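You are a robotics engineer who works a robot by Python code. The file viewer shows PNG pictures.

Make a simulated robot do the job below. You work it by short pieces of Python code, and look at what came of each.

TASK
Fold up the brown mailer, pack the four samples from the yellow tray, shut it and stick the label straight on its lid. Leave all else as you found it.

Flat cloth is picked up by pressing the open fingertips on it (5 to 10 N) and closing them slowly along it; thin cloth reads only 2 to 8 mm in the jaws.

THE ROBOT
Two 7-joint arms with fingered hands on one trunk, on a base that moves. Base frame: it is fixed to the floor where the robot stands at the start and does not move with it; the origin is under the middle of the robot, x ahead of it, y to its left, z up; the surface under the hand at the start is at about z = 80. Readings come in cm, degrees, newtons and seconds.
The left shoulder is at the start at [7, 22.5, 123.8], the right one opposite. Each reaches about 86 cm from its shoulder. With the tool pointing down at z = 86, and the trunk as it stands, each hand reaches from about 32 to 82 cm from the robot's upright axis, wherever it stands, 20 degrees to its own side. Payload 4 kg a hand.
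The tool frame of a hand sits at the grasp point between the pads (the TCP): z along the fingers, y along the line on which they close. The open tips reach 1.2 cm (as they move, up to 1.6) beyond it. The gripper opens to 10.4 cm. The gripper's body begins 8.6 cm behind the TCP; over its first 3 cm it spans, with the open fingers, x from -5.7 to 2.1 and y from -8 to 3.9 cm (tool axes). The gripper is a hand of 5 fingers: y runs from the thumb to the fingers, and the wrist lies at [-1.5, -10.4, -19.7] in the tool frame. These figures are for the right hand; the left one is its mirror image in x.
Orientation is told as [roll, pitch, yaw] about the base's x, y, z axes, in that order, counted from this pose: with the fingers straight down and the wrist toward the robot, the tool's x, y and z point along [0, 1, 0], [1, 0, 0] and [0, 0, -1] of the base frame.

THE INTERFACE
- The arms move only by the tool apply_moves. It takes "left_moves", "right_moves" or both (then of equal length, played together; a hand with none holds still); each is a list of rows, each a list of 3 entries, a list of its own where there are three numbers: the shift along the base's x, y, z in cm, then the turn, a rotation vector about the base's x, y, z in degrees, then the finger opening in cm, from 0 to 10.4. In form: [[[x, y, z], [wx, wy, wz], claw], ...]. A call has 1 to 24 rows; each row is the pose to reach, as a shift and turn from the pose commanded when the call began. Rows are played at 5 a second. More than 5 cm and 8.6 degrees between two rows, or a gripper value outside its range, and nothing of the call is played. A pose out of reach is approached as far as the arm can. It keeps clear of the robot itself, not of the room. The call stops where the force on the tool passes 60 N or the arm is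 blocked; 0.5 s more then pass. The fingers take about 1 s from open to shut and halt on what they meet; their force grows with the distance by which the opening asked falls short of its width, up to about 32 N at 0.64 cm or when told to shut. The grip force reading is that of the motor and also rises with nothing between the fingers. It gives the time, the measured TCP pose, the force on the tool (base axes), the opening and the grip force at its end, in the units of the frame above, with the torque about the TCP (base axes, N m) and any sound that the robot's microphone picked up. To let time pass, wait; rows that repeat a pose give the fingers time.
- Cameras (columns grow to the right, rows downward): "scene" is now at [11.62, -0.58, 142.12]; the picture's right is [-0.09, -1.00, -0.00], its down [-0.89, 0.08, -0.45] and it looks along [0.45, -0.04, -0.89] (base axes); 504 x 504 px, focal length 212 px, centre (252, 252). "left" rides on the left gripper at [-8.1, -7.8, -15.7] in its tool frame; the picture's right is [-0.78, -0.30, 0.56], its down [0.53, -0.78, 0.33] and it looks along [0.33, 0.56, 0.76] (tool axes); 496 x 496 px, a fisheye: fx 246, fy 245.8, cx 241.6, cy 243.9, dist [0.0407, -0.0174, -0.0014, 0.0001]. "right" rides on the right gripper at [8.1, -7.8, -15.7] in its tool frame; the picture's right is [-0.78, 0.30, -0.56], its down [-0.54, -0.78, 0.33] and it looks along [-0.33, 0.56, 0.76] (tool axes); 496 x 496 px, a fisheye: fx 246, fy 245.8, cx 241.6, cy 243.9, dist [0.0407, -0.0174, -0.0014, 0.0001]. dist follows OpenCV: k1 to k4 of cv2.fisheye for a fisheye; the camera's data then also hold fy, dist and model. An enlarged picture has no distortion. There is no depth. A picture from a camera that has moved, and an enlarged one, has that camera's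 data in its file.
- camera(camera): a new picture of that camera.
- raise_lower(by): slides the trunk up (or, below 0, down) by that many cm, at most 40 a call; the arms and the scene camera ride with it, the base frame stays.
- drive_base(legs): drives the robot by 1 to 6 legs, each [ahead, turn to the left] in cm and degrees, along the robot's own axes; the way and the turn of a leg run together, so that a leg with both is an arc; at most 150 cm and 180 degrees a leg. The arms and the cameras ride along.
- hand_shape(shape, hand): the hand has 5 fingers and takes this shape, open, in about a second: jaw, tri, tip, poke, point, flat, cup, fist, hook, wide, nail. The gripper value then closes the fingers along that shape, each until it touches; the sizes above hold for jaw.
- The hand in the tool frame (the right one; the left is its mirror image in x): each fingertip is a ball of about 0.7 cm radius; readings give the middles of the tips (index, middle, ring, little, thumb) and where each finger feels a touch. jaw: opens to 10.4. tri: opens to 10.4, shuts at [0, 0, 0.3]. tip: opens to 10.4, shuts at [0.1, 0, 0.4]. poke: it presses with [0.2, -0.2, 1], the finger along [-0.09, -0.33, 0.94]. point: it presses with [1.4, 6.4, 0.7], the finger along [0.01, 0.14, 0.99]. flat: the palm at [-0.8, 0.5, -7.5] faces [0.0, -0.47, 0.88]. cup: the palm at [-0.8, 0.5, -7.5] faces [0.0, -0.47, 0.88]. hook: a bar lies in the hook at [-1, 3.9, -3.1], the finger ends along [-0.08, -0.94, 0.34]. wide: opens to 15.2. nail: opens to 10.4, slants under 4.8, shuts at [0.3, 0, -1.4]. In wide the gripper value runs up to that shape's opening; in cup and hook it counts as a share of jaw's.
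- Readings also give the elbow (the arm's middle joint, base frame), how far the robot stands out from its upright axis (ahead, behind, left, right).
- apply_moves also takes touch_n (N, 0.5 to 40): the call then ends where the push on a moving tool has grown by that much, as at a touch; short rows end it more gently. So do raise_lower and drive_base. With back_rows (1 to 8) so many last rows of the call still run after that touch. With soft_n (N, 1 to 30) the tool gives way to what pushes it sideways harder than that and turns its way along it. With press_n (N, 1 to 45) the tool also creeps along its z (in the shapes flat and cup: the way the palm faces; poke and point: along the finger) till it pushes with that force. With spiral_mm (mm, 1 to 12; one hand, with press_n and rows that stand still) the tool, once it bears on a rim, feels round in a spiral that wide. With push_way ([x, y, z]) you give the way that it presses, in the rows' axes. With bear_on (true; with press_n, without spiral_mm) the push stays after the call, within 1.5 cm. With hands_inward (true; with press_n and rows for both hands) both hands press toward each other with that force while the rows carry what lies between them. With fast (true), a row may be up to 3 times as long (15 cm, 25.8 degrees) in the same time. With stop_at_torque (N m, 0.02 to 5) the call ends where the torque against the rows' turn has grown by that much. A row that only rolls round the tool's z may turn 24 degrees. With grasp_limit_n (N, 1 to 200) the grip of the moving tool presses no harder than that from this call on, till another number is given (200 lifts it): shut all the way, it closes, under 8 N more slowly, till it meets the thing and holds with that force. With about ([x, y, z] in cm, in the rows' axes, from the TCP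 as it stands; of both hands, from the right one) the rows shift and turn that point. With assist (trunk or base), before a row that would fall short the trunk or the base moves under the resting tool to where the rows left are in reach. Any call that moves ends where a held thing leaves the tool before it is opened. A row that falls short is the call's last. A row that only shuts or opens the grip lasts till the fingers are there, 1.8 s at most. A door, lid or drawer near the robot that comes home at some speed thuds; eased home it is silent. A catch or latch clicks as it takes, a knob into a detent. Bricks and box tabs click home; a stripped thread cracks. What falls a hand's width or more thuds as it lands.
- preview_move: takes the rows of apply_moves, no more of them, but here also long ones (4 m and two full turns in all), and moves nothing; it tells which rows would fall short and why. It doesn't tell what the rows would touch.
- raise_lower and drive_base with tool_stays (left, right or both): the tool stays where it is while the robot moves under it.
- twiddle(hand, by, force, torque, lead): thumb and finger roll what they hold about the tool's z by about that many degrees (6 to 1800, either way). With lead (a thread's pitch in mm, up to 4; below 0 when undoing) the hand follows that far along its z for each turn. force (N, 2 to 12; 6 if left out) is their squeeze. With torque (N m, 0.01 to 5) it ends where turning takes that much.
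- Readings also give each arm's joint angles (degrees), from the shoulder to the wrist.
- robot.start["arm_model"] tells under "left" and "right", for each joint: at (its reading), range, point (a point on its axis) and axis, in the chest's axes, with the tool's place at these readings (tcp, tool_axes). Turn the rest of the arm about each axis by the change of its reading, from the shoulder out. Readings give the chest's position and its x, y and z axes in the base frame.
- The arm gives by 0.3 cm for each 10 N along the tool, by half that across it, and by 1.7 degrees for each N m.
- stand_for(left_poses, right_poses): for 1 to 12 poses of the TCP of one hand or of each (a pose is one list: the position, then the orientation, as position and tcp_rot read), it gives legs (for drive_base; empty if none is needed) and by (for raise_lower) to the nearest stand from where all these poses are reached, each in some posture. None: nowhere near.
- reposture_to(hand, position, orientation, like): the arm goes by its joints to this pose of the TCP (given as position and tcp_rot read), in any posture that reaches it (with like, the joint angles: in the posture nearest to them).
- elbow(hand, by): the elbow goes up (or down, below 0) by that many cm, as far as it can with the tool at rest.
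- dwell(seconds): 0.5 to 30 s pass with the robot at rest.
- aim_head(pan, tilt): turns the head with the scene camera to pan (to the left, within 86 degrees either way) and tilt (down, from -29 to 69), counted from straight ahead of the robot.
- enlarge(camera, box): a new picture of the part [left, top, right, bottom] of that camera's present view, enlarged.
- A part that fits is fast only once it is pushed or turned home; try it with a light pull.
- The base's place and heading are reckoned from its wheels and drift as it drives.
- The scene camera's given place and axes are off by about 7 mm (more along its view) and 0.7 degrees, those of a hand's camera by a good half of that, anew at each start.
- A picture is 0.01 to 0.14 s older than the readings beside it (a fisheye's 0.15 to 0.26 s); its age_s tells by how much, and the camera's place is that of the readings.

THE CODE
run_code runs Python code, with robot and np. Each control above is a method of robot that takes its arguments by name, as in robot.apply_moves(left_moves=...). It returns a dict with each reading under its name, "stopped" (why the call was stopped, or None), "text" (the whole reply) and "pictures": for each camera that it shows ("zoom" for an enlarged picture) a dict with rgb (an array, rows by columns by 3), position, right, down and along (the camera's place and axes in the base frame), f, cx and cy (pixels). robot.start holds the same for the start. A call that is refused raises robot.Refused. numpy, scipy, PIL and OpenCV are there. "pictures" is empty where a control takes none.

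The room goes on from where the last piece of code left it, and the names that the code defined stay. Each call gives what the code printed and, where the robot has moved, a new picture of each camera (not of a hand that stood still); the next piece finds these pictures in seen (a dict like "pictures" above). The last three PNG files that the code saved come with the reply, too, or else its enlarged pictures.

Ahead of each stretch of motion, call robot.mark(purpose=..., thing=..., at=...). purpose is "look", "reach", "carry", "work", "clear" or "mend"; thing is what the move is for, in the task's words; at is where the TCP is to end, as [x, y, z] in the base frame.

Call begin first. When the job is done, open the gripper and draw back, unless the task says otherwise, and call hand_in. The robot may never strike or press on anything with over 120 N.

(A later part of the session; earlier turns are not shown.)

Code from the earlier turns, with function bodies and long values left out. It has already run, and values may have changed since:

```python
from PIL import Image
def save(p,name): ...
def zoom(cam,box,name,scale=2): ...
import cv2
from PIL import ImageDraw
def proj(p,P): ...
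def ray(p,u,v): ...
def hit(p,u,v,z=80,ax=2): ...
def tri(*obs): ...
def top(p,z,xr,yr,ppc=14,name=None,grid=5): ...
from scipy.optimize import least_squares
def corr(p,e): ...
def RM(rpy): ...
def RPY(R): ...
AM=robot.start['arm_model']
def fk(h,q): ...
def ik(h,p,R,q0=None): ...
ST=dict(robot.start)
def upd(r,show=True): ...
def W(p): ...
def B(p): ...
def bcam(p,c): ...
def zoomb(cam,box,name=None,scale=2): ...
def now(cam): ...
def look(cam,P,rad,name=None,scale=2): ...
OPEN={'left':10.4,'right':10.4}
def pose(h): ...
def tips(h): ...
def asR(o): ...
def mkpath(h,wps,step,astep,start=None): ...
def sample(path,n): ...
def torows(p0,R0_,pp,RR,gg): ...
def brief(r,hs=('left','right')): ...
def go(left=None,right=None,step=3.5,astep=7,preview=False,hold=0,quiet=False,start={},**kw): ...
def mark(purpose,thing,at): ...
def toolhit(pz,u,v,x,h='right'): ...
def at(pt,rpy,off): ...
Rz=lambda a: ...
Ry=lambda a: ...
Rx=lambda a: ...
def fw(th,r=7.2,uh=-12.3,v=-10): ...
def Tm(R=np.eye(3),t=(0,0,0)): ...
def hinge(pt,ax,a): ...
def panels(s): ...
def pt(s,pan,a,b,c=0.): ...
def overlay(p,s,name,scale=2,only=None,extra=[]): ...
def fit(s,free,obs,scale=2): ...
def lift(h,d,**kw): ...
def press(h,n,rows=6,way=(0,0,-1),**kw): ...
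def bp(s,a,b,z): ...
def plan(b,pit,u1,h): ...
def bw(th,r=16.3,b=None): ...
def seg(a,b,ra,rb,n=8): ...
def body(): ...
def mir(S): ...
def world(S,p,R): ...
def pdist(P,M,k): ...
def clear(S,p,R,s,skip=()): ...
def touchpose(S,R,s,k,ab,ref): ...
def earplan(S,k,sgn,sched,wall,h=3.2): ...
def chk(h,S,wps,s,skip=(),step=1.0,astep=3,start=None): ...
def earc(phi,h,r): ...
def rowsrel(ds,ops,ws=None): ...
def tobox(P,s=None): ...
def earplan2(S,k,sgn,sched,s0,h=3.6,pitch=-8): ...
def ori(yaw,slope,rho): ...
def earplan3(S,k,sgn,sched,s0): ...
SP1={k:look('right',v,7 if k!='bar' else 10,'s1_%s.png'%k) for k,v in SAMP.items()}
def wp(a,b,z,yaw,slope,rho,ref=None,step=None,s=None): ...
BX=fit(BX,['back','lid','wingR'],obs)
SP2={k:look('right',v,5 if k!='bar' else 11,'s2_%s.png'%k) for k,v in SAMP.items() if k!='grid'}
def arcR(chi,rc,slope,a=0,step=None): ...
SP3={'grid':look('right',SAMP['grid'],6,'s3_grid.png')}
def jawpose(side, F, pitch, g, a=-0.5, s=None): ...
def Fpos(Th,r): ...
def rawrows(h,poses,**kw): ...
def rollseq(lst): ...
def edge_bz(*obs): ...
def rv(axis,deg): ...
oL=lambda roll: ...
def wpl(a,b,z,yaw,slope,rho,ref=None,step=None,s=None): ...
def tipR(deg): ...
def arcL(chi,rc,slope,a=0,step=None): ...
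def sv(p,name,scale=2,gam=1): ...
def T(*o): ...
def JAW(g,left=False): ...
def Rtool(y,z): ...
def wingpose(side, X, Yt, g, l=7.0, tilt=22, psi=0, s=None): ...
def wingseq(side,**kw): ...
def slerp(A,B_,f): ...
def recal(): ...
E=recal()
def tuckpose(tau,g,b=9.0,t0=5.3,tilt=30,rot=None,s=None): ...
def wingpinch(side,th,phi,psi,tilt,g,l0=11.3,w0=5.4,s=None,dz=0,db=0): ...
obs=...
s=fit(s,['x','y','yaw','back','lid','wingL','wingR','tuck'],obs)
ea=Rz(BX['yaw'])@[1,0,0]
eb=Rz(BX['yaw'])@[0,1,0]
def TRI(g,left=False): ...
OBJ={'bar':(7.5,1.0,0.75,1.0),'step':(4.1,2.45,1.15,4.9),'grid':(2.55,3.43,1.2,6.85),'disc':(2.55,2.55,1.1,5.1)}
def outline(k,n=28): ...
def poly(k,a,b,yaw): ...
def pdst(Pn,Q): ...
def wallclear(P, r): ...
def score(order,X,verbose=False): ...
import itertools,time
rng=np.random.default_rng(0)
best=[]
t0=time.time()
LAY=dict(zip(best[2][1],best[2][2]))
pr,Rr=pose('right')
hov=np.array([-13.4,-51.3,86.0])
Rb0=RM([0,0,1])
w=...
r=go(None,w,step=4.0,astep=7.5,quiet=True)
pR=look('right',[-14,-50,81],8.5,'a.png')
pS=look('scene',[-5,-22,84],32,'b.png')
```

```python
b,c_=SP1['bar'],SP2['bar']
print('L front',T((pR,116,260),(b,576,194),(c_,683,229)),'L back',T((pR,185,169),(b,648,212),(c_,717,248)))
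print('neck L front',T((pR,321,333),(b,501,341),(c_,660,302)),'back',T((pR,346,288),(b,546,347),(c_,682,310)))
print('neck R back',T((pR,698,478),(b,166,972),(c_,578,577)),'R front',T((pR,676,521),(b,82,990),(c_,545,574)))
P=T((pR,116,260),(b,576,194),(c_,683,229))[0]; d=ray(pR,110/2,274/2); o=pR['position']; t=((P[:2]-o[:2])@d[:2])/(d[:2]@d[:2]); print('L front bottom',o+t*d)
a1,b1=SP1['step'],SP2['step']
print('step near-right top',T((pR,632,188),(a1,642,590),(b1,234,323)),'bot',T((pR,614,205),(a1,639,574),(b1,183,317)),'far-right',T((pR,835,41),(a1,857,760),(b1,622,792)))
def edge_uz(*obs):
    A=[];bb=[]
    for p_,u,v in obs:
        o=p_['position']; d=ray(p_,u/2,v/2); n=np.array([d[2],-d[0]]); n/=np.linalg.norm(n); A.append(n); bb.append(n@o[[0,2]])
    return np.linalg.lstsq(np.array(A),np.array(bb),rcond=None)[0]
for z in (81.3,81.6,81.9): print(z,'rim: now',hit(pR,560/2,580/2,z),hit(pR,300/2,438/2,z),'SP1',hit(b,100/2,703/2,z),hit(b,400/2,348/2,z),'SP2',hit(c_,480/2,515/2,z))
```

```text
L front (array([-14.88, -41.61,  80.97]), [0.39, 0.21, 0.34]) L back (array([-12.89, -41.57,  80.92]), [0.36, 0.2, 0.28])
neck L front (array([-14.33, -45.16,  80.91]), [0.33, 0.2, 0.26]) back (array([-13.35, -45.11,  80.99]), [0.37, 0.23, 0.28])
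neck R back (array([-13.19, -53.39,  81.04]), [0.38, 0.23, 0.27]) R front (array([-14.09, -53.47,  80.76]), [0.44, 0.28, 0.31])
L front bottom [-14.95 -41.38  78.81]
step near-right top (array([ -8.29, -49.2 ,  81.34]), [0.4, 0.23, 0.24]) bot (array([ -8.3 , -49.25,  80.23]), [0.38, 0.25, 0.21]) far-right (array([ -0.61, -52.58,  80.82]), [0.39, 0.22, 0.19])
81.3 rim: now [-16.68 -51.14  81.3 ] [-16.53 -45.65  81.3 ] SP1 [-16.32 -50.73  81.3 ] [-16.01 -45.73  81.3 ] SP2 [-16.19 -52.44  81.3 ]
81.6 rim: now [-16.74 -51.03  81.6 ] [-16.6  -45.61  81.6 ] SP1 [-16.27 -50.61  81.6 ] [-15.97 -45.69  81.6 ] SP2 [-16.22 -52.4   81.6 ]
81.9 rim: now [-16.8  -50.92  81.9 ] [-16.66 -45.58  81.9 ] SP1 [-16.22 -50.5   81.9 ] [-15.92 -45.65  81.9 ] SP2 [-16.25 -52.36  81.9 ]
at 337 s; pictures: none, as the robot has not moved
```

```python
def draw(p,pts,name,scale=2,rad=0.7):
    im=Image.fromarray(np.asarray(p['rgb']).astype('uint8')); im=im.resize((im.width*scale,im.height*scale),Image.LANCZOS); D=ImageDraw.Draw(im)
    for P in pts:
        x,y=proj(p,P)*scale; rr=rad*p['f']*scale/((np.asarray(P)-p['position'])@p['along']); D.ellipse([x-rr,y-rr,x+rr,y+rr],outline=(0,255,255)); D.ellipse([x-2,y-2,x+2,y+2],outline=(255,0,0))
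    im.save(name)
draw(pR,tips('right')[[0,1,4]],'a.png')
for z in (80.9,81.2):
    print(z,[hit(pR,u/2,v/2,z).round(2).tolist() for u,v in [(116,260),(185,169),(321,333),(346,288),(698,478),(676,521)]])
pS=look('scene',[-13.5,-50,81],9,'b.png')
```

```text
80.9 [[-15.24, -41.47, 80.9], [-13.24, -41.44, 80.9], [-14.65, -45.02, 80.9], [-13.68, -44.96, 80.9], [-13.51, -53.23, 80.9], [-14.53, -53.11, 80.9]]
81.2 [[-15.32, -41.5, 81.2], [-13.34, -41.46, 81.2], [-14.74, -45.0, 81.2], [-13.79, -44.94, 81.2], [-13.61, -53.09, 81.2], [-14.62, -52.98, 81.2]]
at 337 s; pictures: a.png, b.png
```

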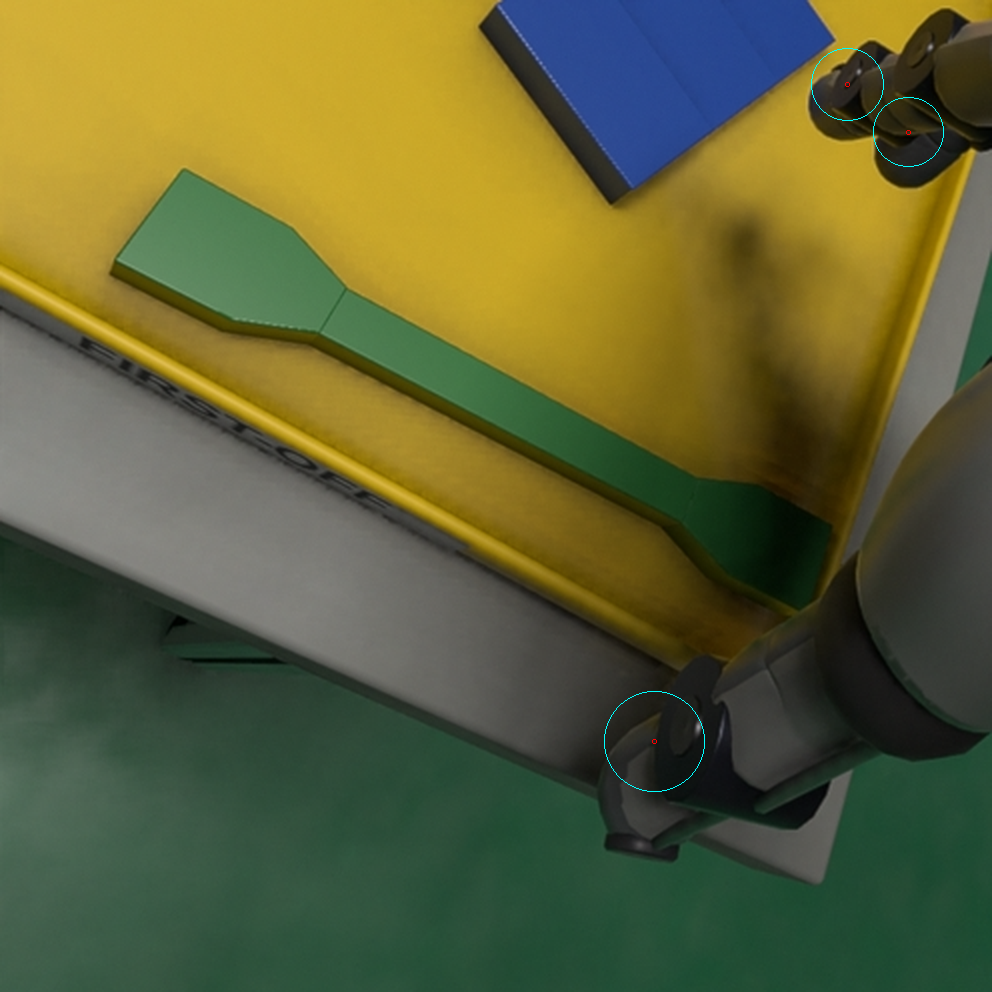

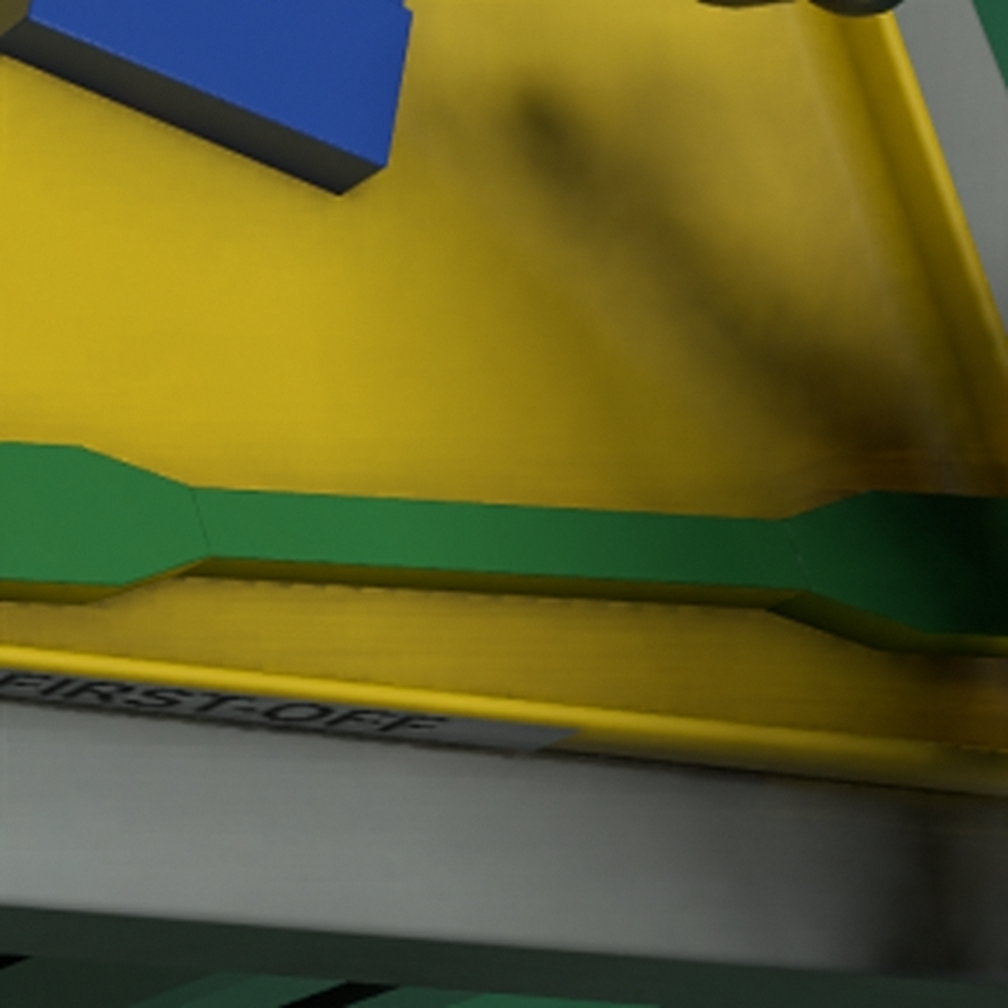

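```python
tp=tips('right')
zt=look('right',tp[4],2.0); draw(zt,[tp[4]],'a.png'); zi=look('right',(tp[0]+tp[1])/2,2.4); draw(zi,tp[[0,1]],'b.png')
for n in('a.png','b.png'):
    im=Image.open(n).point(lambda v:int(255*(v/255)**0.6)); im.save(n)
```

```text
at 337 s; pictures: a.png, b.png
```

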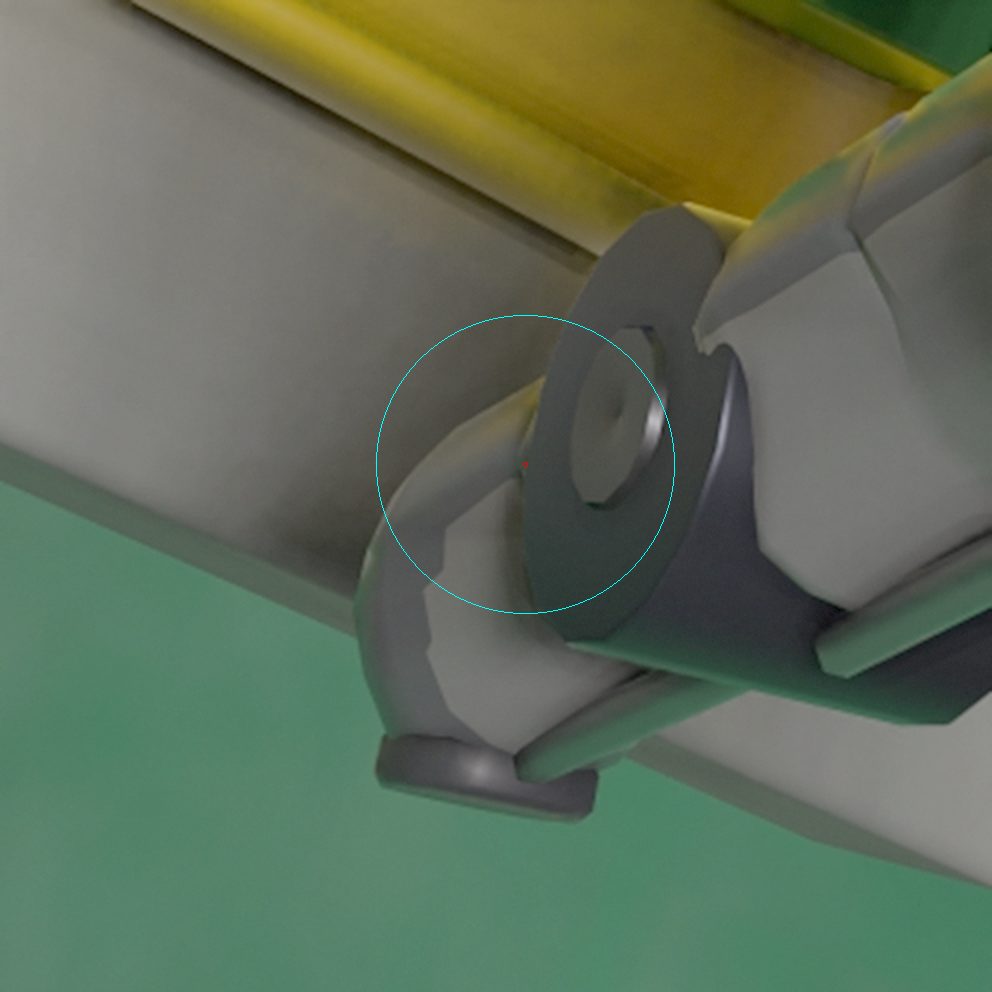

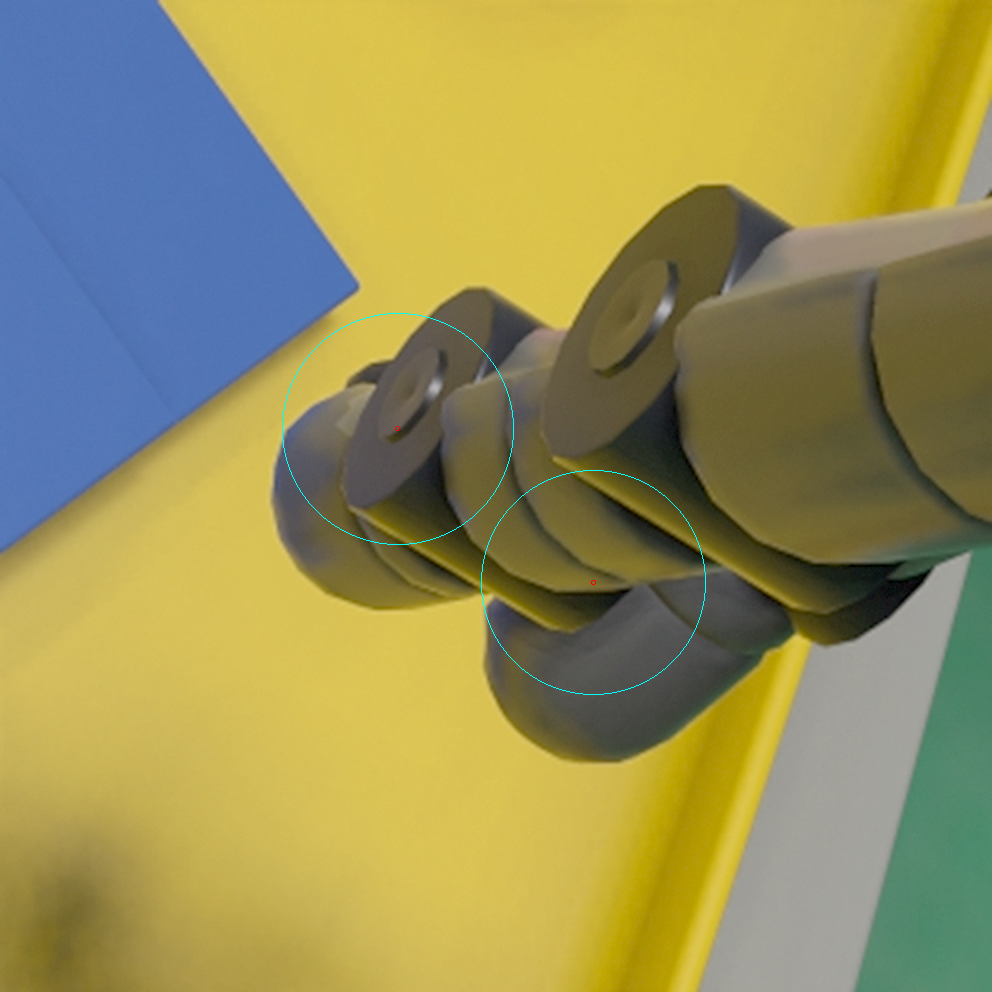

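```python
b,c_=SP1['bar'],SP2['bar']; a1,b1=SP1['step'],SP2['step']
PTS={'barLf':[(pR,116,260),(b,576,194),(c_,683,229)],'barLb':[(pR,185,169),(b,648,212),(c_,717,248)],'nLf':[(pR,321,333),(b,501,341),(c_,660,302)],'nLb':[(pR,346,288),(b,546,347),(c_,682,310)],'nRb':[(pR,698,478),(b,166,972),(c_,578,577)],'nRf':[(pR,676,521),(b,82,990),(c_,545,574)],
'stNR':[(pR,632,188),(a1,642,590),(b1,234,323)],'stNRb':[(pR,614,205),(a1,639,574),(b1,183,317)],'stFR':[(pR,835,41),(a1,857,760),(b1,622,792)]}
FT=[(zt,tp[4]+RM([0,0,1])@[0,-0.15,0],540,610),(zi,tp[0],388,495),(zi,tp[1],599,648)]
def res(x,show=False):
    r=[]
    for n,o in PTS.items():
        P,e=tri(*[(corr(p_,x),u/2,v/2) for p_,u,v in o]); r+=list(np.array(e)/0.08)
        if show: print(n,P.round(2),e)
    for p_,P,u,v in FT:
        q=corr(p_,x); r+=list((proj(q,P)-[u/2,v/2])*np.linalg.norm(P-q['position'])/q['f']/0.08)
    return np.r_[r,x/np.array([.3,.3,.4,.3,.3,.3])]
```

```text
at 337 s; pictures: none, as the robot has not moved
```

```python
def res(x,show=False):
    r=[]
    for n,o in PTS.items():
        Q=[(corr(p_,x),u/2,v/2) for p_,u,v in o]; P,e=tri(*Q)
        for q,u,v in Q: r+=list((proj(q,P)-[u,v])*np.linalg.norm(P-q['position'])/q['f']/0.08)
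        if show: print(n,P.round(2),e)
    for p_,P,u,v in FT:
        q=corr(p_,x); r+=list((proj(q,P)-[u/2,v/2])*np.linalg.norm(P-q['position'])/q['f']/0.08)
    return np.r_[r,x/np.array([.3,.3,.4,.3,.3,.3])]
sol=least_squares(res,np.zeros(6)); print(sol.x,sol.cost); _=res(sol.x,True); print(sol.fun[-12:-6]*0.08)
dE=sol.x.copy()
q=corr(pR,dE); qb=corr(b,dE); qc=corr(c_,dE)
for z in (81.0,81.3,81.6): print(z,'rim: now',hit(q,560/2,580/2,z),'SP1',hit(qb,100/2,703/2,z),'SP2',hit(qc,480/2,515/2,z))
```

```text
[-0.29 -0.34  0.22  0.19  0.73 -0.04] 16.265594281217982
barLf [-14.88 -41.37  81.45] [0.06, 0.03, 0.06]
barLb [-12.96 -41.33  81.4 ] [0.04, 0.03, 0.01]
nLf [-14.36 -44.81  81.37] [0.04, 0.04, 0.01]
nLb [-13.4  -44.76  81.43] [0.02, 0.02, 0.01]
nRb [-13.29 -52.79  81.49] [0.03, 0.02, 0.02]
nRf [-14.16 -52.85  81.25] [0.04, 0.03, 0.03]
stNR [ -8.43 -48.77  81.64] [0.02, 0.01, 0.01]
stNRb [ -8.45 -48.81  80.59] [0.03, 0.03, 0.05]
stFR [ -0.74 -52.16  80.99] [0.02, 0.01, 0.01]
[-0.08  0.02  0.08  0.   -0.01  0.01]
81.0 rim: now [-16.15 -51.09  81.  ] SP1 [-16.45 -50.21  81.  ] SP2 [-16.37 -51.99  81.  ]
81.3 rim: now [-16.22 -50.97  81.3 ] SP1 [-16.41 -50.1   81.3 ] SP2 [-16.4  -51.96  81.3 ]
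81.6 rim: now [-16.28 -50.86  81.6 ] SP1 [-16.36 -49.99  81.6 ] SP2 [-16.43 -51.92  81.6 ]
at 337 s; pictures: none, as the robot has not moved
```

```python
E['right']=E['right']+dE
for D in (SP1,SP2,SP3):
    for k in D: D[k]=corr(D[k],dE)
G=np.array([-13.25,-51.0,81.5]); Rg=RM([0,0,1.2])
r=go(None,[(G+[0,0,2.6],Rg,1.9)],step=2.0,quiet=True)
r=go(None,[(G,Rg,1.9)],step=0.45,touch_n=3,quiet=True); brief(r,['right']); print(tips('right')[[0,1,4]])
pR=look('right',[-14,-51,81],4.5,'a.png')
```

```text
t 339.5 stopped: None
  right [-13.36 -51.    81.58] [0.1 0.1 0.9] F [-0.27  0.24  1.8 ] T [ 0.    0.02 -0.01] w 1.88 gf 0.0 q [-38.  43.  25. 117.  48. -50.   1.]
  | right_touch: [-, -, -, -, [0.31, -1.98, 1.29]]
  | right joints allow a turn about the tool's z of: [270.0, -200.0]
[[-11.78 -50.11  81.23]
 [-11.64 -51.9   81.15]
 [-15.17 -51.04  81.29]]
at 340 s; pictures: scene, right, a.png
```

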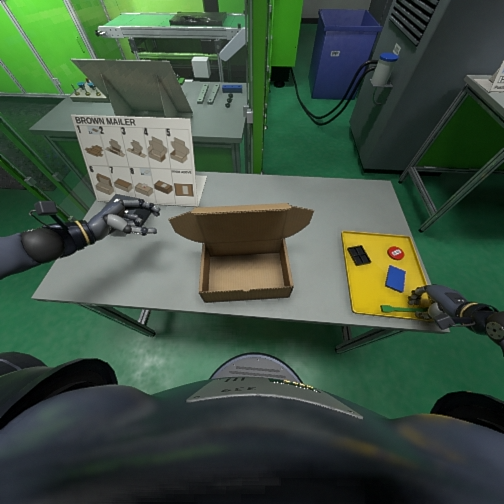

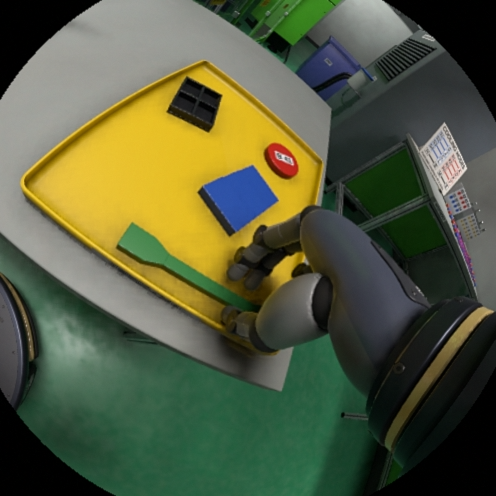

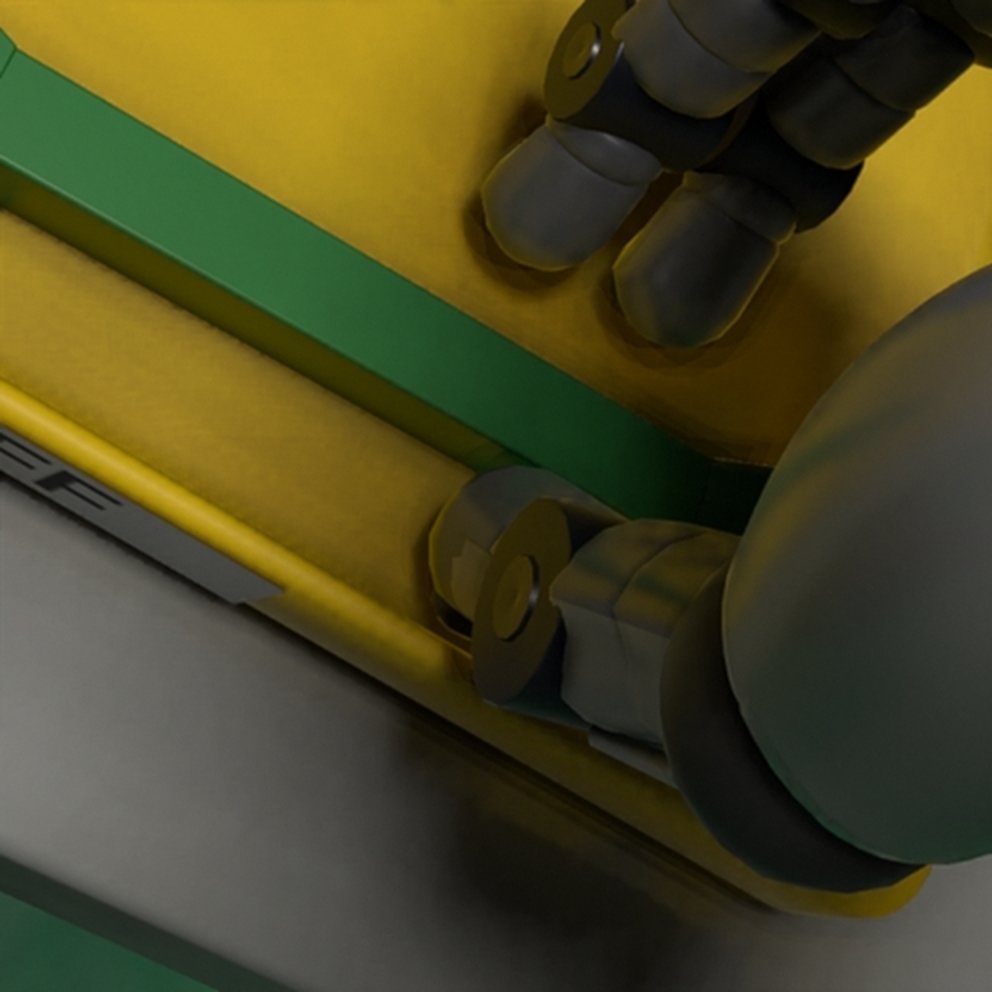

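```python
pr,Rr=pose('right')
r=rawrows('right',[(pr+[-0.1,0,0.03],Rr,1.2),(pr+[-0.15,0,0.03],Rr,0),(pr+[-0.15,0,0.03],Rr,0)],grasp_limit_n=9); brief(r,['right'])
def placepose(k,a,b,yaw,pit,xoff,z):
    R=RM([0,pit,yaw+BX['yaw']]); return bp(BX,a,b,z)-xoff*R[:,0],R
pb,Rpb=placepose('bar',*LAY['bar'],-10,2.15,81.6)
mark('carry','green bar sample',pb)
r=go(None,[(pr+[0.1,0.2,1.6],Rr,0,0.8),(pr+[1,2,5.5],Rr,0,2.0)],quiet=True); brief(r,['right'])
pR=look('right',pose('right')[0]+[0,2,0],8.5,'a.png')
pS=look('scene',[-5,0,88],24,'b.png')
```

```text
t 340.8 stopped: None
  right [-13.31 -50.95  81.6 ] [0.1 0.  0.9] F [ 0.47 -0.6   0.2 ] T [-0.02 -0.01 -0.02] w 1.41 gf 8.8 q [-39.  43.  25. 117.  48. -50.   1.]
  | right_touch: [[0.78, 0.76, 0.25], [-0.88, 0.78, 0.37], -, -, [0.1, -0.3, 0.3]]
  | right joints allow a turn about the tool's z of: [270.0, -200.0]
t 342.3 stopped: None
  right [-12.48 -49.    87.02] [0.  0.  0.9] F [0.  0.  0.6] T [-0.02 -0.01  0.05] w 1.2 gf 9.0 q [-38.  45.  29. 125.  48. -59.   8.]
  | right_touch: [[0.9, 0.75, 0.38], [-0.9, 0.6, 0.29], -, -, [0.05, -0.37, 0.25]]
  | right joints allow a turn about the tool's z of: [120.0, -200.0]
at 342 s; pictures: scene, right, a.png, b.png
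```

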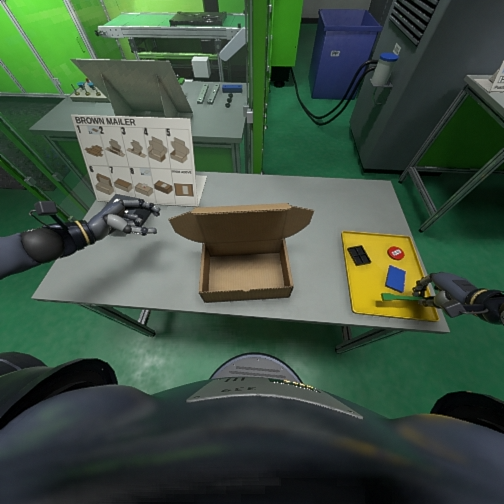

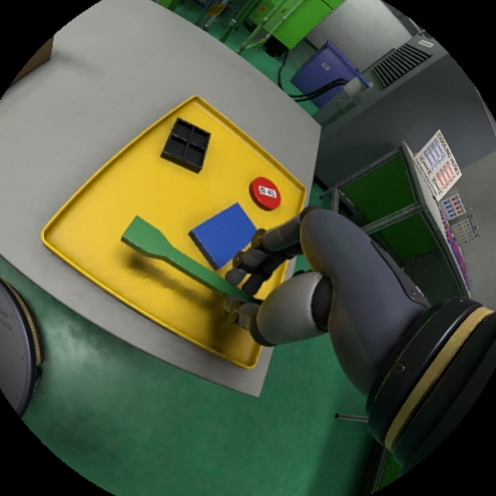

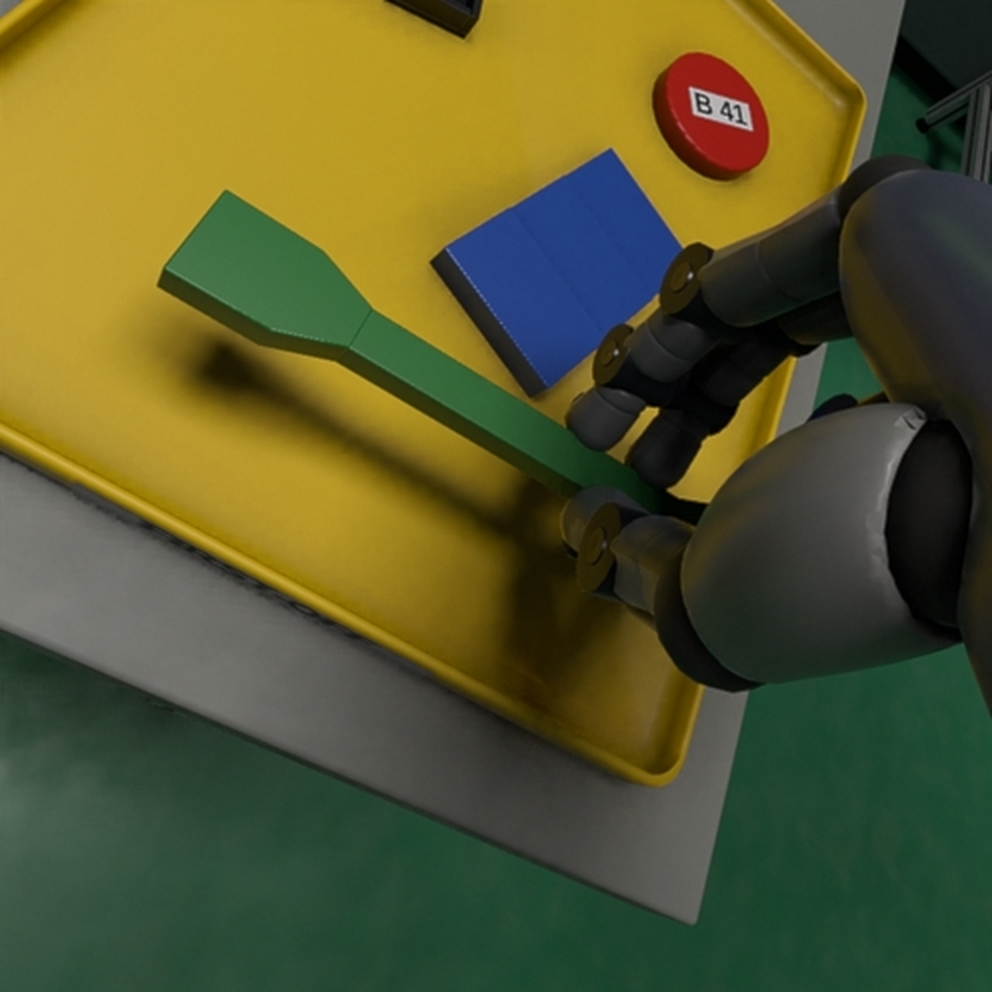

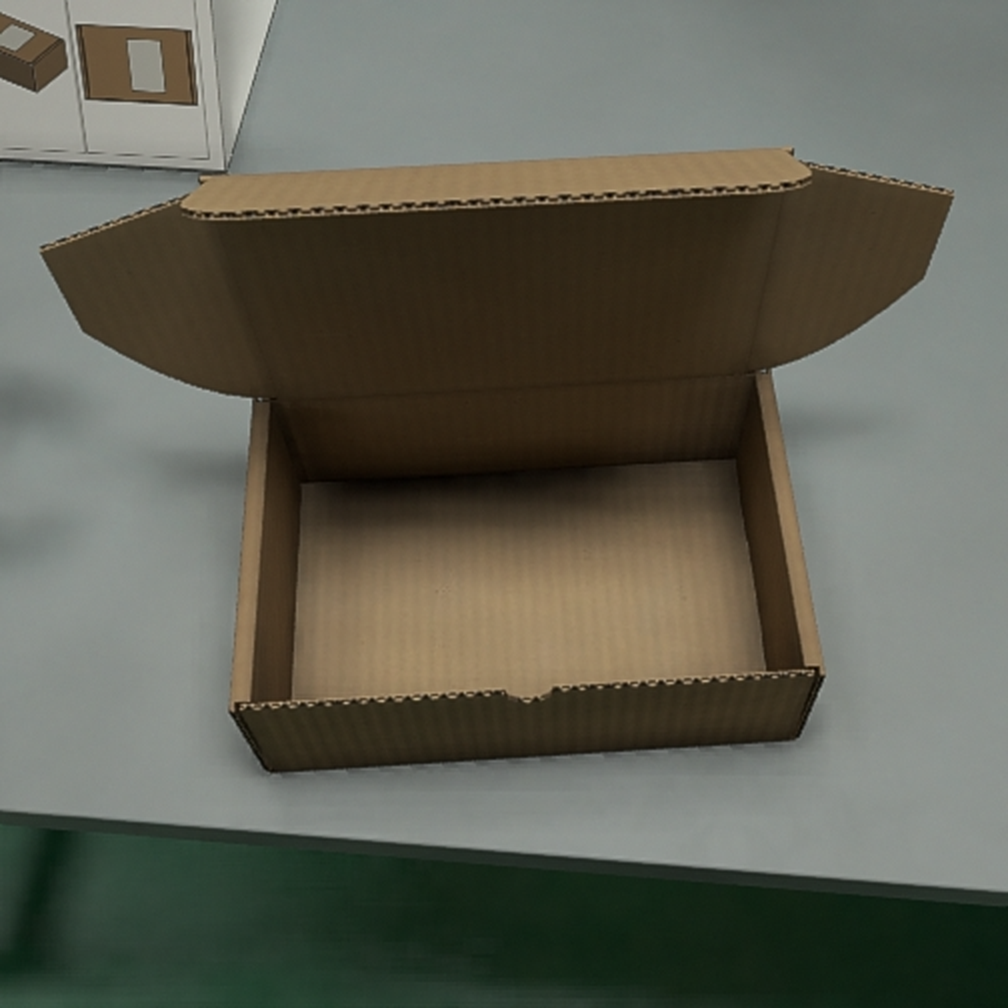

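```python
def boxobs(p,fl,fr,tl,tr,ll=None,lr=None,wl=None,wr=None):
    o=[(p,'floor',-8.28,12.85,*fl),(p,'floor',-8.28,-12.85,*fr),(p,'front',-16.5,12.6,*tl),(p,'front',-16.5,-12.6,*tr)]
    if ll: o+=[(p,'lid',32.65,11.8,*ll),(p,'lid',32.65,-11.8,*lr)]
    if wl: o+=[(p,'wingL',29.25,19.1,*wl),(p,'wingR',29.25,-19.1,*wr)]
    return o
def setbox(s):
    global ea,eb
    BX.update(s); ea=Rz(BX['yaw'])@[1,0,0]; eb=Rz(BX['yaw'])@[0,1,0]
setbox(fit(BX,['x','y','yaw','back','lid'],boxobs(pS,(269,770),(799,739),(236,705),(818,671),(200,178),(794,150),(40,248),(954,192))+[(pS,'floor',8.07,12.06,302,483),(pS,'floor',8.07,-12.06,736,460)]))
pb,Rpb=placepose('bar',*LAY['bar'],-10,2.15,81.6); print(tobox(pb))
pr,Rr=pose('right')
w=[(np.array([-9,-30,92.3]),slerp(Rr,Rpb,0.35)),(bp(BX,0.8,-11,92.6),slerp(Rr,Rpb,0.8)),(pb-1.2*ea+[0,0,9.6],Rpb),(pb-0.3*ea+[0,0,5],Rpb),(pb+[0,0,1.2],Rpb,None,2)]
BAR=np.array([[x,0.2,0.4,0.9] for x in np.linspace(-5,9.3,12)])
chk('right',np.vstack([TRI(1.2),BAR]),w,BX,skip=('floor',))
r=go(None,w,step=4.0,quiet=True); brief(r,['right'])
r=go(None,[(pb-[0,0,0.15],Rpb)],step=0.45,touch_n=2.5,quiet=True); brief(r,['right'])
pR=look('right',bp(BX,3,0,81),11,'a.png')
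```

```text
{'x': -6.28, 'y': -0.81, 'yaw': 8.07, 'back': 93.96, 'lid': -3.52} res cm [0.16 0.23 0.21 0.19 0.04 0.02 0.13 0.09 0.06 0.01]
[ 3.15 -4.06 81.6 ]
[('back', (0.4, [-2.7, -4.4, 83.9])), ('lid', (0.5, [-2.8, -4.4, 86.0])), ('table', (1.4, [-2.6, -4.4, 82.8])), ('wingR', (2.2, [-3.9, -10.1, 92.5])), ('spR', (2.4, [-3.9, -7.6, 92.3]))]
t 345.7 stopped: None
  right [-2.39 -4.69 82.76] [  0.  -10.1 -11.1] F [ 0.2  -0.36 -0.8 ] T [ 0.01 -0.03  0.01] w 1.19 gf 8.8 q [ 15.   3. -56. 103. -29. -89.  63.]
  | right_touch: [[0.99, 0.67, 0.42], [-0.87, 0.55, 0.31], -, -, [-0.04, -0.35, 0.49]]
  | right joints allow a turn about the tool's z of: [20.0, -270.0]
t 347.4 stopped: stopped in row 4 (right hand): the force on the tool changed by as much as was asked; the commanded pose now lies on the row's line, as far along as the tool got
  right [-2.55 -4.23 81.7 ] [ -0.1 -10.  -11.5] F [0.38 0.52 1.9 ] T [ 0.01 -0.03  0.03] w 1.21 gf 9.2 q [ 14.   2. -56. 101. -30. -88.  64.]
  | right_touch: [[0.75, 0.62, 0.28], [-0.96, 0.54, 0.33], -, -, [0.11, -0.49, 0.45]]
  | right joints allow a turn about the tool's z of: [20.0, -270.0]
  | stopped in row 4 (right hand): the force on the tool changed by as much as was asked; the commanded pose now lies on the row's line, as far along as the tool got
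at 347 s; pictures: scene, right, a.png
```

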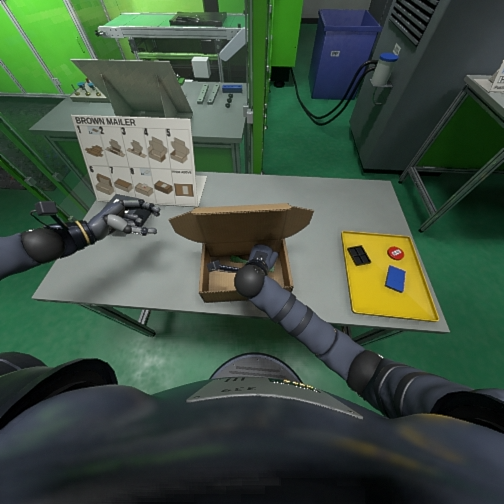

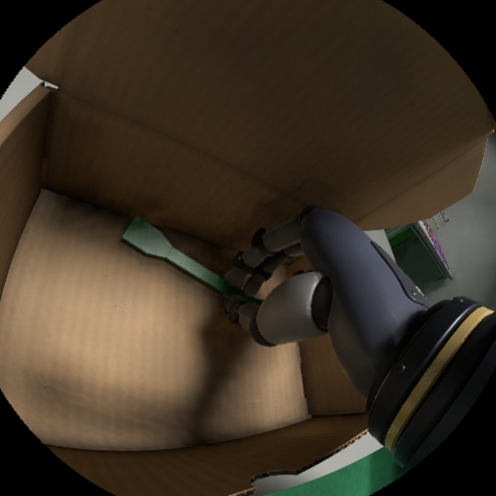

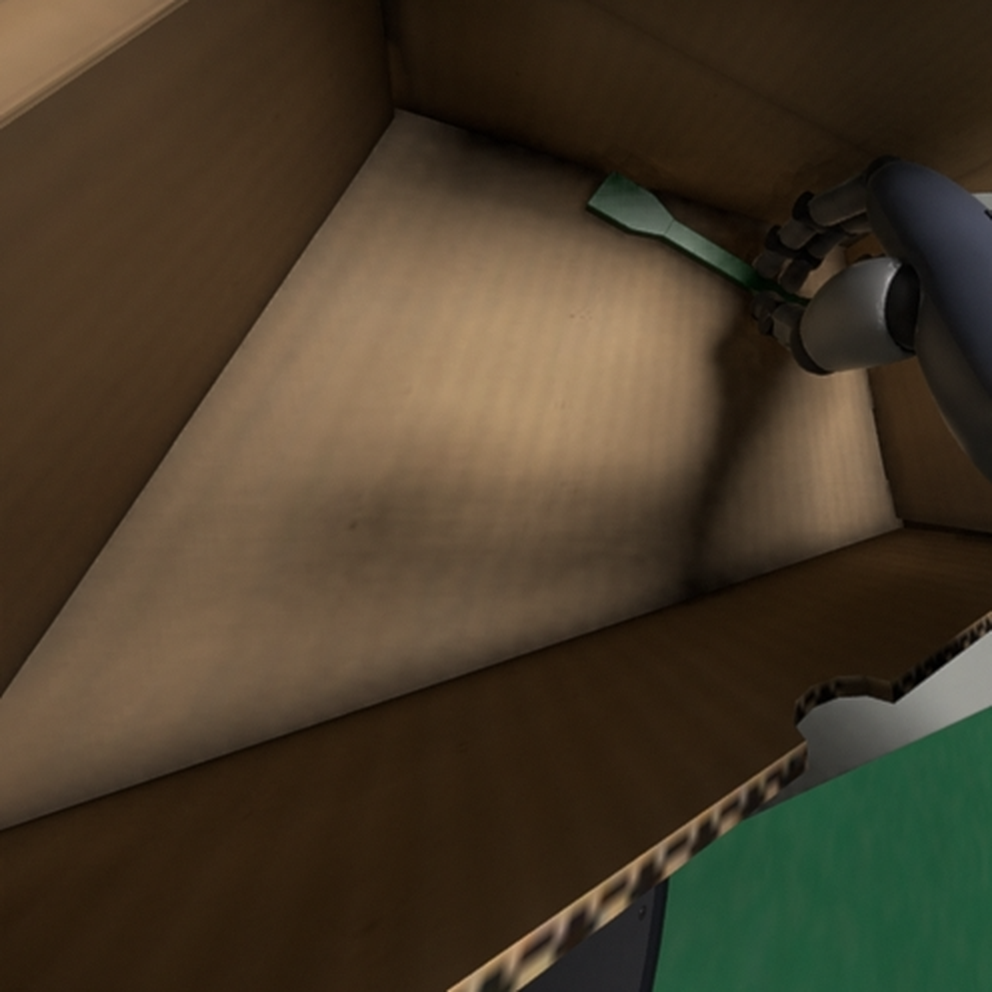

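```python
h1,h3=SP1['grid'],SP3['grid']
GC=np.array([(hit(h1,*(np.array(p1)/2),81.75)+hit(h3,*(np.array(p3)/2),81.75))/2 for p1,p3 in [((682,242),(567,151)),((723,552),(645,470)),((414,603),(408,582)),((402,237),(354,184))]]); print(GC)
gc=GC.mean(0); gd=GC[0]+GC[1]-GC[2]-GC[3]; gy=np.degrees(np.arctan2(gd[1],gd[0])); print(gc,gy,np.linalg.norm(gd)/2)
pr,Rr=pose('right'); Rg=RM([0,0,gy])
mark('clear','green bar sample',pr+[0,0,10])
r=rawrows('right',[(pr+[0,0,0.05],Rr,2.1)]); 
w=[(pr-0.4*ea+[0,0,2.5],Rr,2.1,2.0),(pr-2.0*ea-0.5*eb+[0,0,9.8],Rr,2.6),(bp(BX,-1.0,-13,93),slerp(Rr,Rg,0.3),5),(np.array([-2,-28,91]),slerp(Rr,Rg,0.75),8),(np.array([gc[0],gc[1],85.5]),Rg,8.6)]
chk('right',TRI(5),w[2:],BX,start=w[1][:2])
mark('reach','black grid sample',[gc[0],gc[1],81.9])
r=go(None,w,step=4.0,quiet=True); brief(r,['right'])
pR=look('right',gc,7.5); draw(pR,list(GC)+list(tips('right')[[0,1,4]]),'a.png',rad=0.2)
pS=look('scene',[-5,0,86],18,'b.png')
```

```text
[[  6.85 -34.6   81.75]
 [  8.21 -39.57  81.75]
 [  1.43 -41.49  81.75]
 [  0.09 -36.53  81.75]]
[  4.14 -38.05  81.75] 15.844273740311538 7.036545402421666
[('lid', (1.4, [-4.6, -5.5, 91.6])), ('wingR', (2.5, [-5.2, -9.4, 92.6])), ('inR', (2.6, [-5.4, -13.3, 93.0])), ('spR', (2.6, [-5.4, -13.3, 93.0])), ('sideR', (2.6, [-5.4, -13.8, 93.0]))]
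t 351.9 stopped: None
  right [  3.94 -38.05  85.49] [-0.1  0.5 15.7] F [-0.53  0.06 -0.1 ] T [ 0.01 -0.04  0.01] w 8.76 gf 0.1 q [ 11.  43. -14. 104.  43. -65.   5.]
  | right joints allow a turn about the tool's z of: [140.0, -180.0]
at 352 s; pictures: scene, right, a.png, b.png
```

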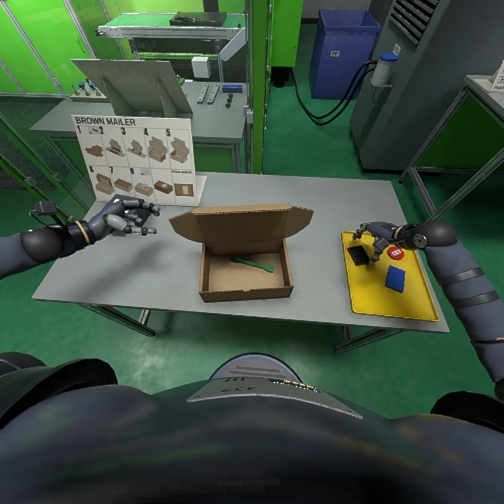

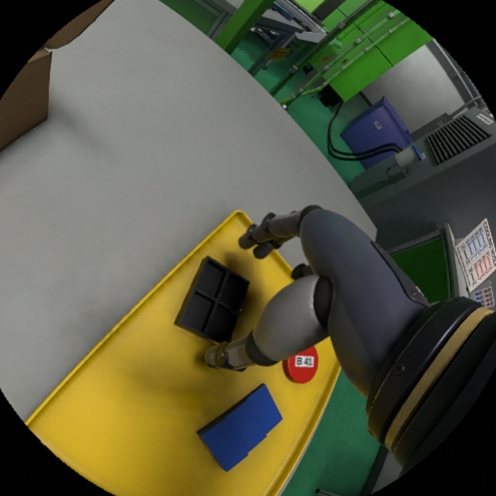

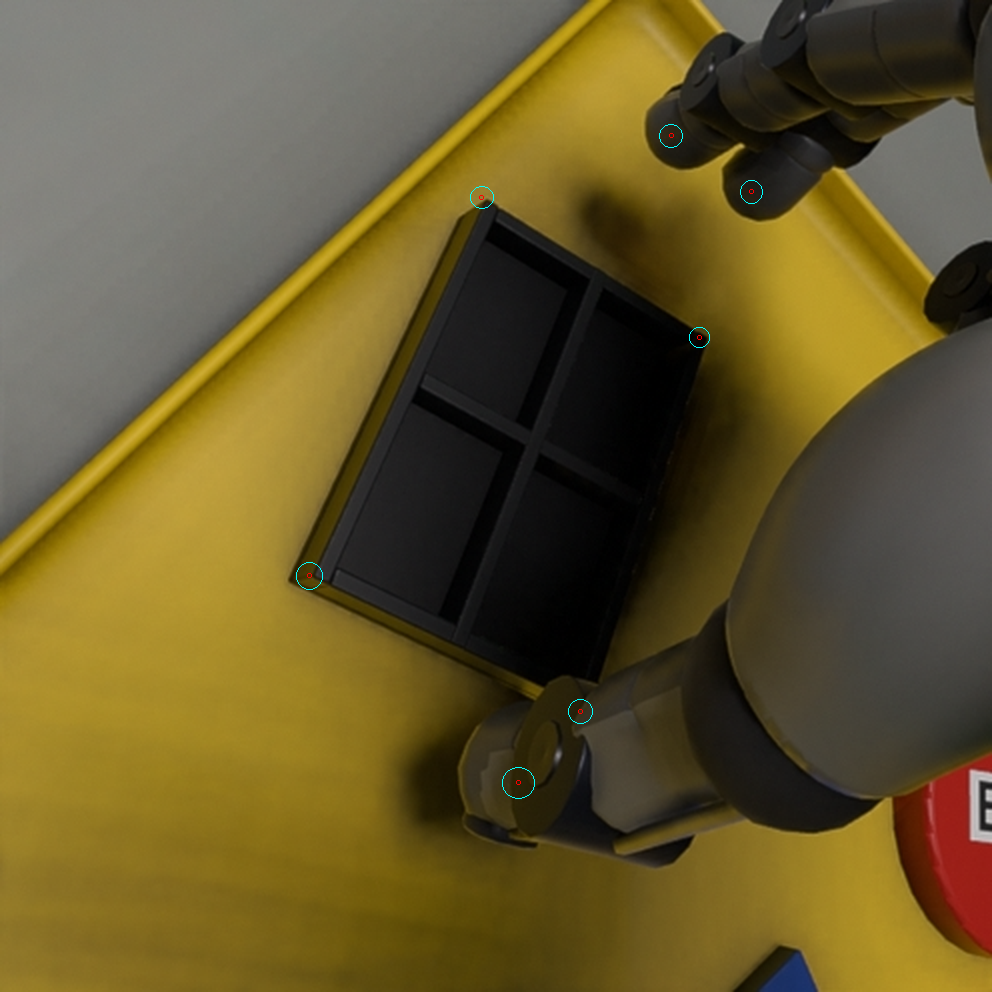

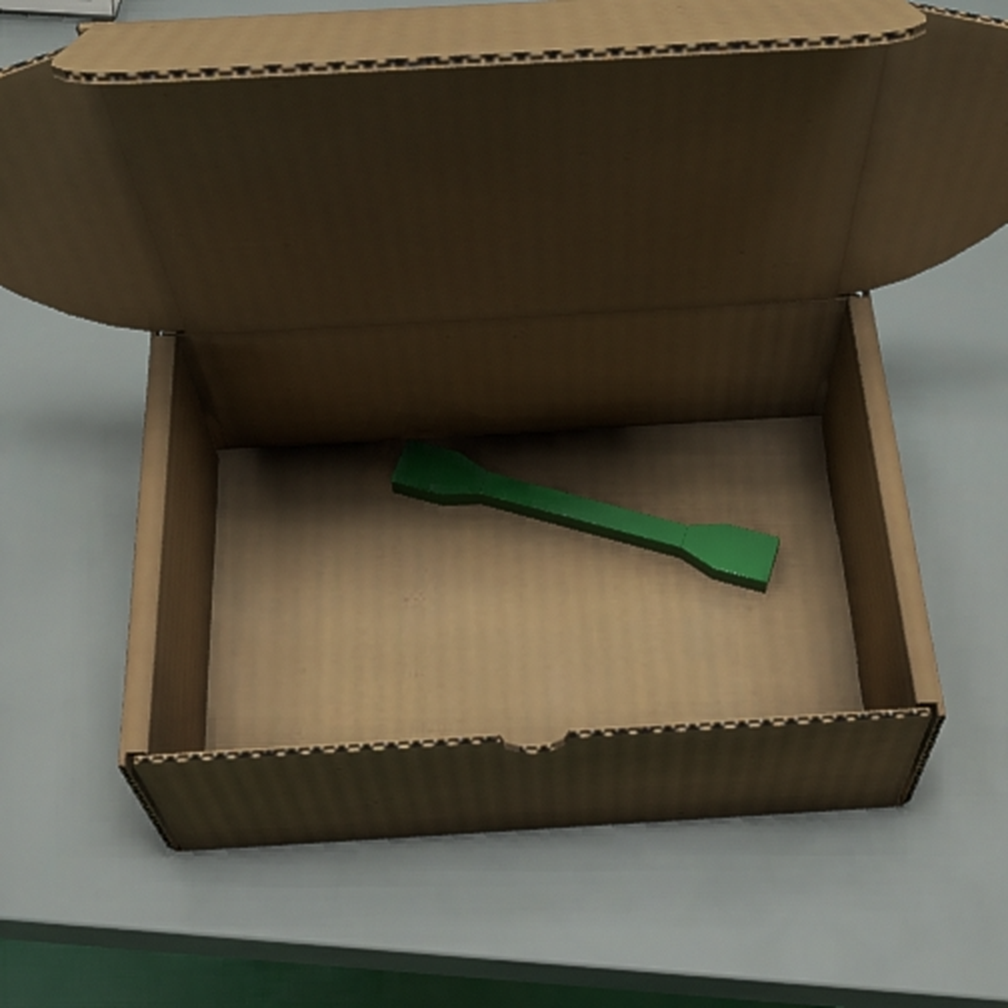

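```python
G=np.array([gc[0]+0.05,gc[1]-0.05,81.6])
r=go(None,[(G+[0,0,1.0],Rg,8.4)],step=1.6,quiet=True)
r=go(None,[(G,Rg,8.4)],step=0.4,touch_n=2.5,quiet=True); brief(r,['right'])
pr,Rr=pose('right')
r=rawrows('right',[(pr+[0,0,0.1],Rr,7.4),(pr+[0,0,0.12],Rr,5.8),(pr+[0,0,0.12],Rr,5.8)],grasp_limit_n=10); brief(r,['right'])
pb,Rpb=placepose('grid',*LAY['grid'],0,0,pr[2]+0.1)
w=[(pr+[0,0,1.6],Rr,5.8,0.9),(pr+[-1.5,3,7],Rr,5.8,2.5),(np.array([-4,-22,92.6]),slerp(Rr,Rpb,0.5)),(pb-1.5*eb-0.5*ea+[0,0,10.4],Rpb),(pb+[0,0,6],Rpb),(pb+[0,0,1.0],Rpb,None,2)]
chk('right',TRI(7),w,BX,skip=('floor',))
r_=go(None,w,step=4,preview=True)
```

```text
t 354.0 stopped: None
  right [  4.33 -38.15  81.64] [ 0.1 -0.3 16.1] F [ 0.64 -0.45  0.8 ] T [ 0.02 -0.04  0.01] w 8.3 gf 0.1 q [  9.  41. -15.  99.  41. -59.   2.]
  | right_touch: [-, [-1.22, 5.09, 1.15], -, -, -]
  | right joints allow a turn about the tool's z of: [220.0, -170.0]
t 355.3 stopped: None
  right [  4.21 -38.06  81.81] [ 0.2 -0.1 15.9] F [-0.85  0.08 -1.  ] T [ 0.02  0.01 -0.01] w 6.47 gf 10.1 q [  9.  41. -15.  99.  42. -59.   2.]
  | right_touch: [[1.0, 3.5, 0.37], [-0.87, 3.43, 0.29], -, -, [-0.04, -3.56, 0.28]]
  | right joints allow a turn about the tool's z of: [220.0, -170.0]
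[('table', (0.7, [4.3, -38.1, 82.1])), ('lid', (1.3, [-7.8, 6.6, 88.4])), ('back', (1.4, [-7.8, 6.6, 86.1])), ('front', (1.9, [-7.8, 6.6, 82.7])), ('wingR', (2.1, [-4.5, -20.1, 92.6]))]
19 rows; every row is in reach
right fingertips at the last pose, as now bent (base frame): [[41.1, 3.4, 82.2], [41.0, 1.7, 82.2], [36.0, 0.6, 88.7], [35.8, -0.5, 89.3], [33.0, 3.4, 82.3]]
at 355 s; pictures: scene, right
```

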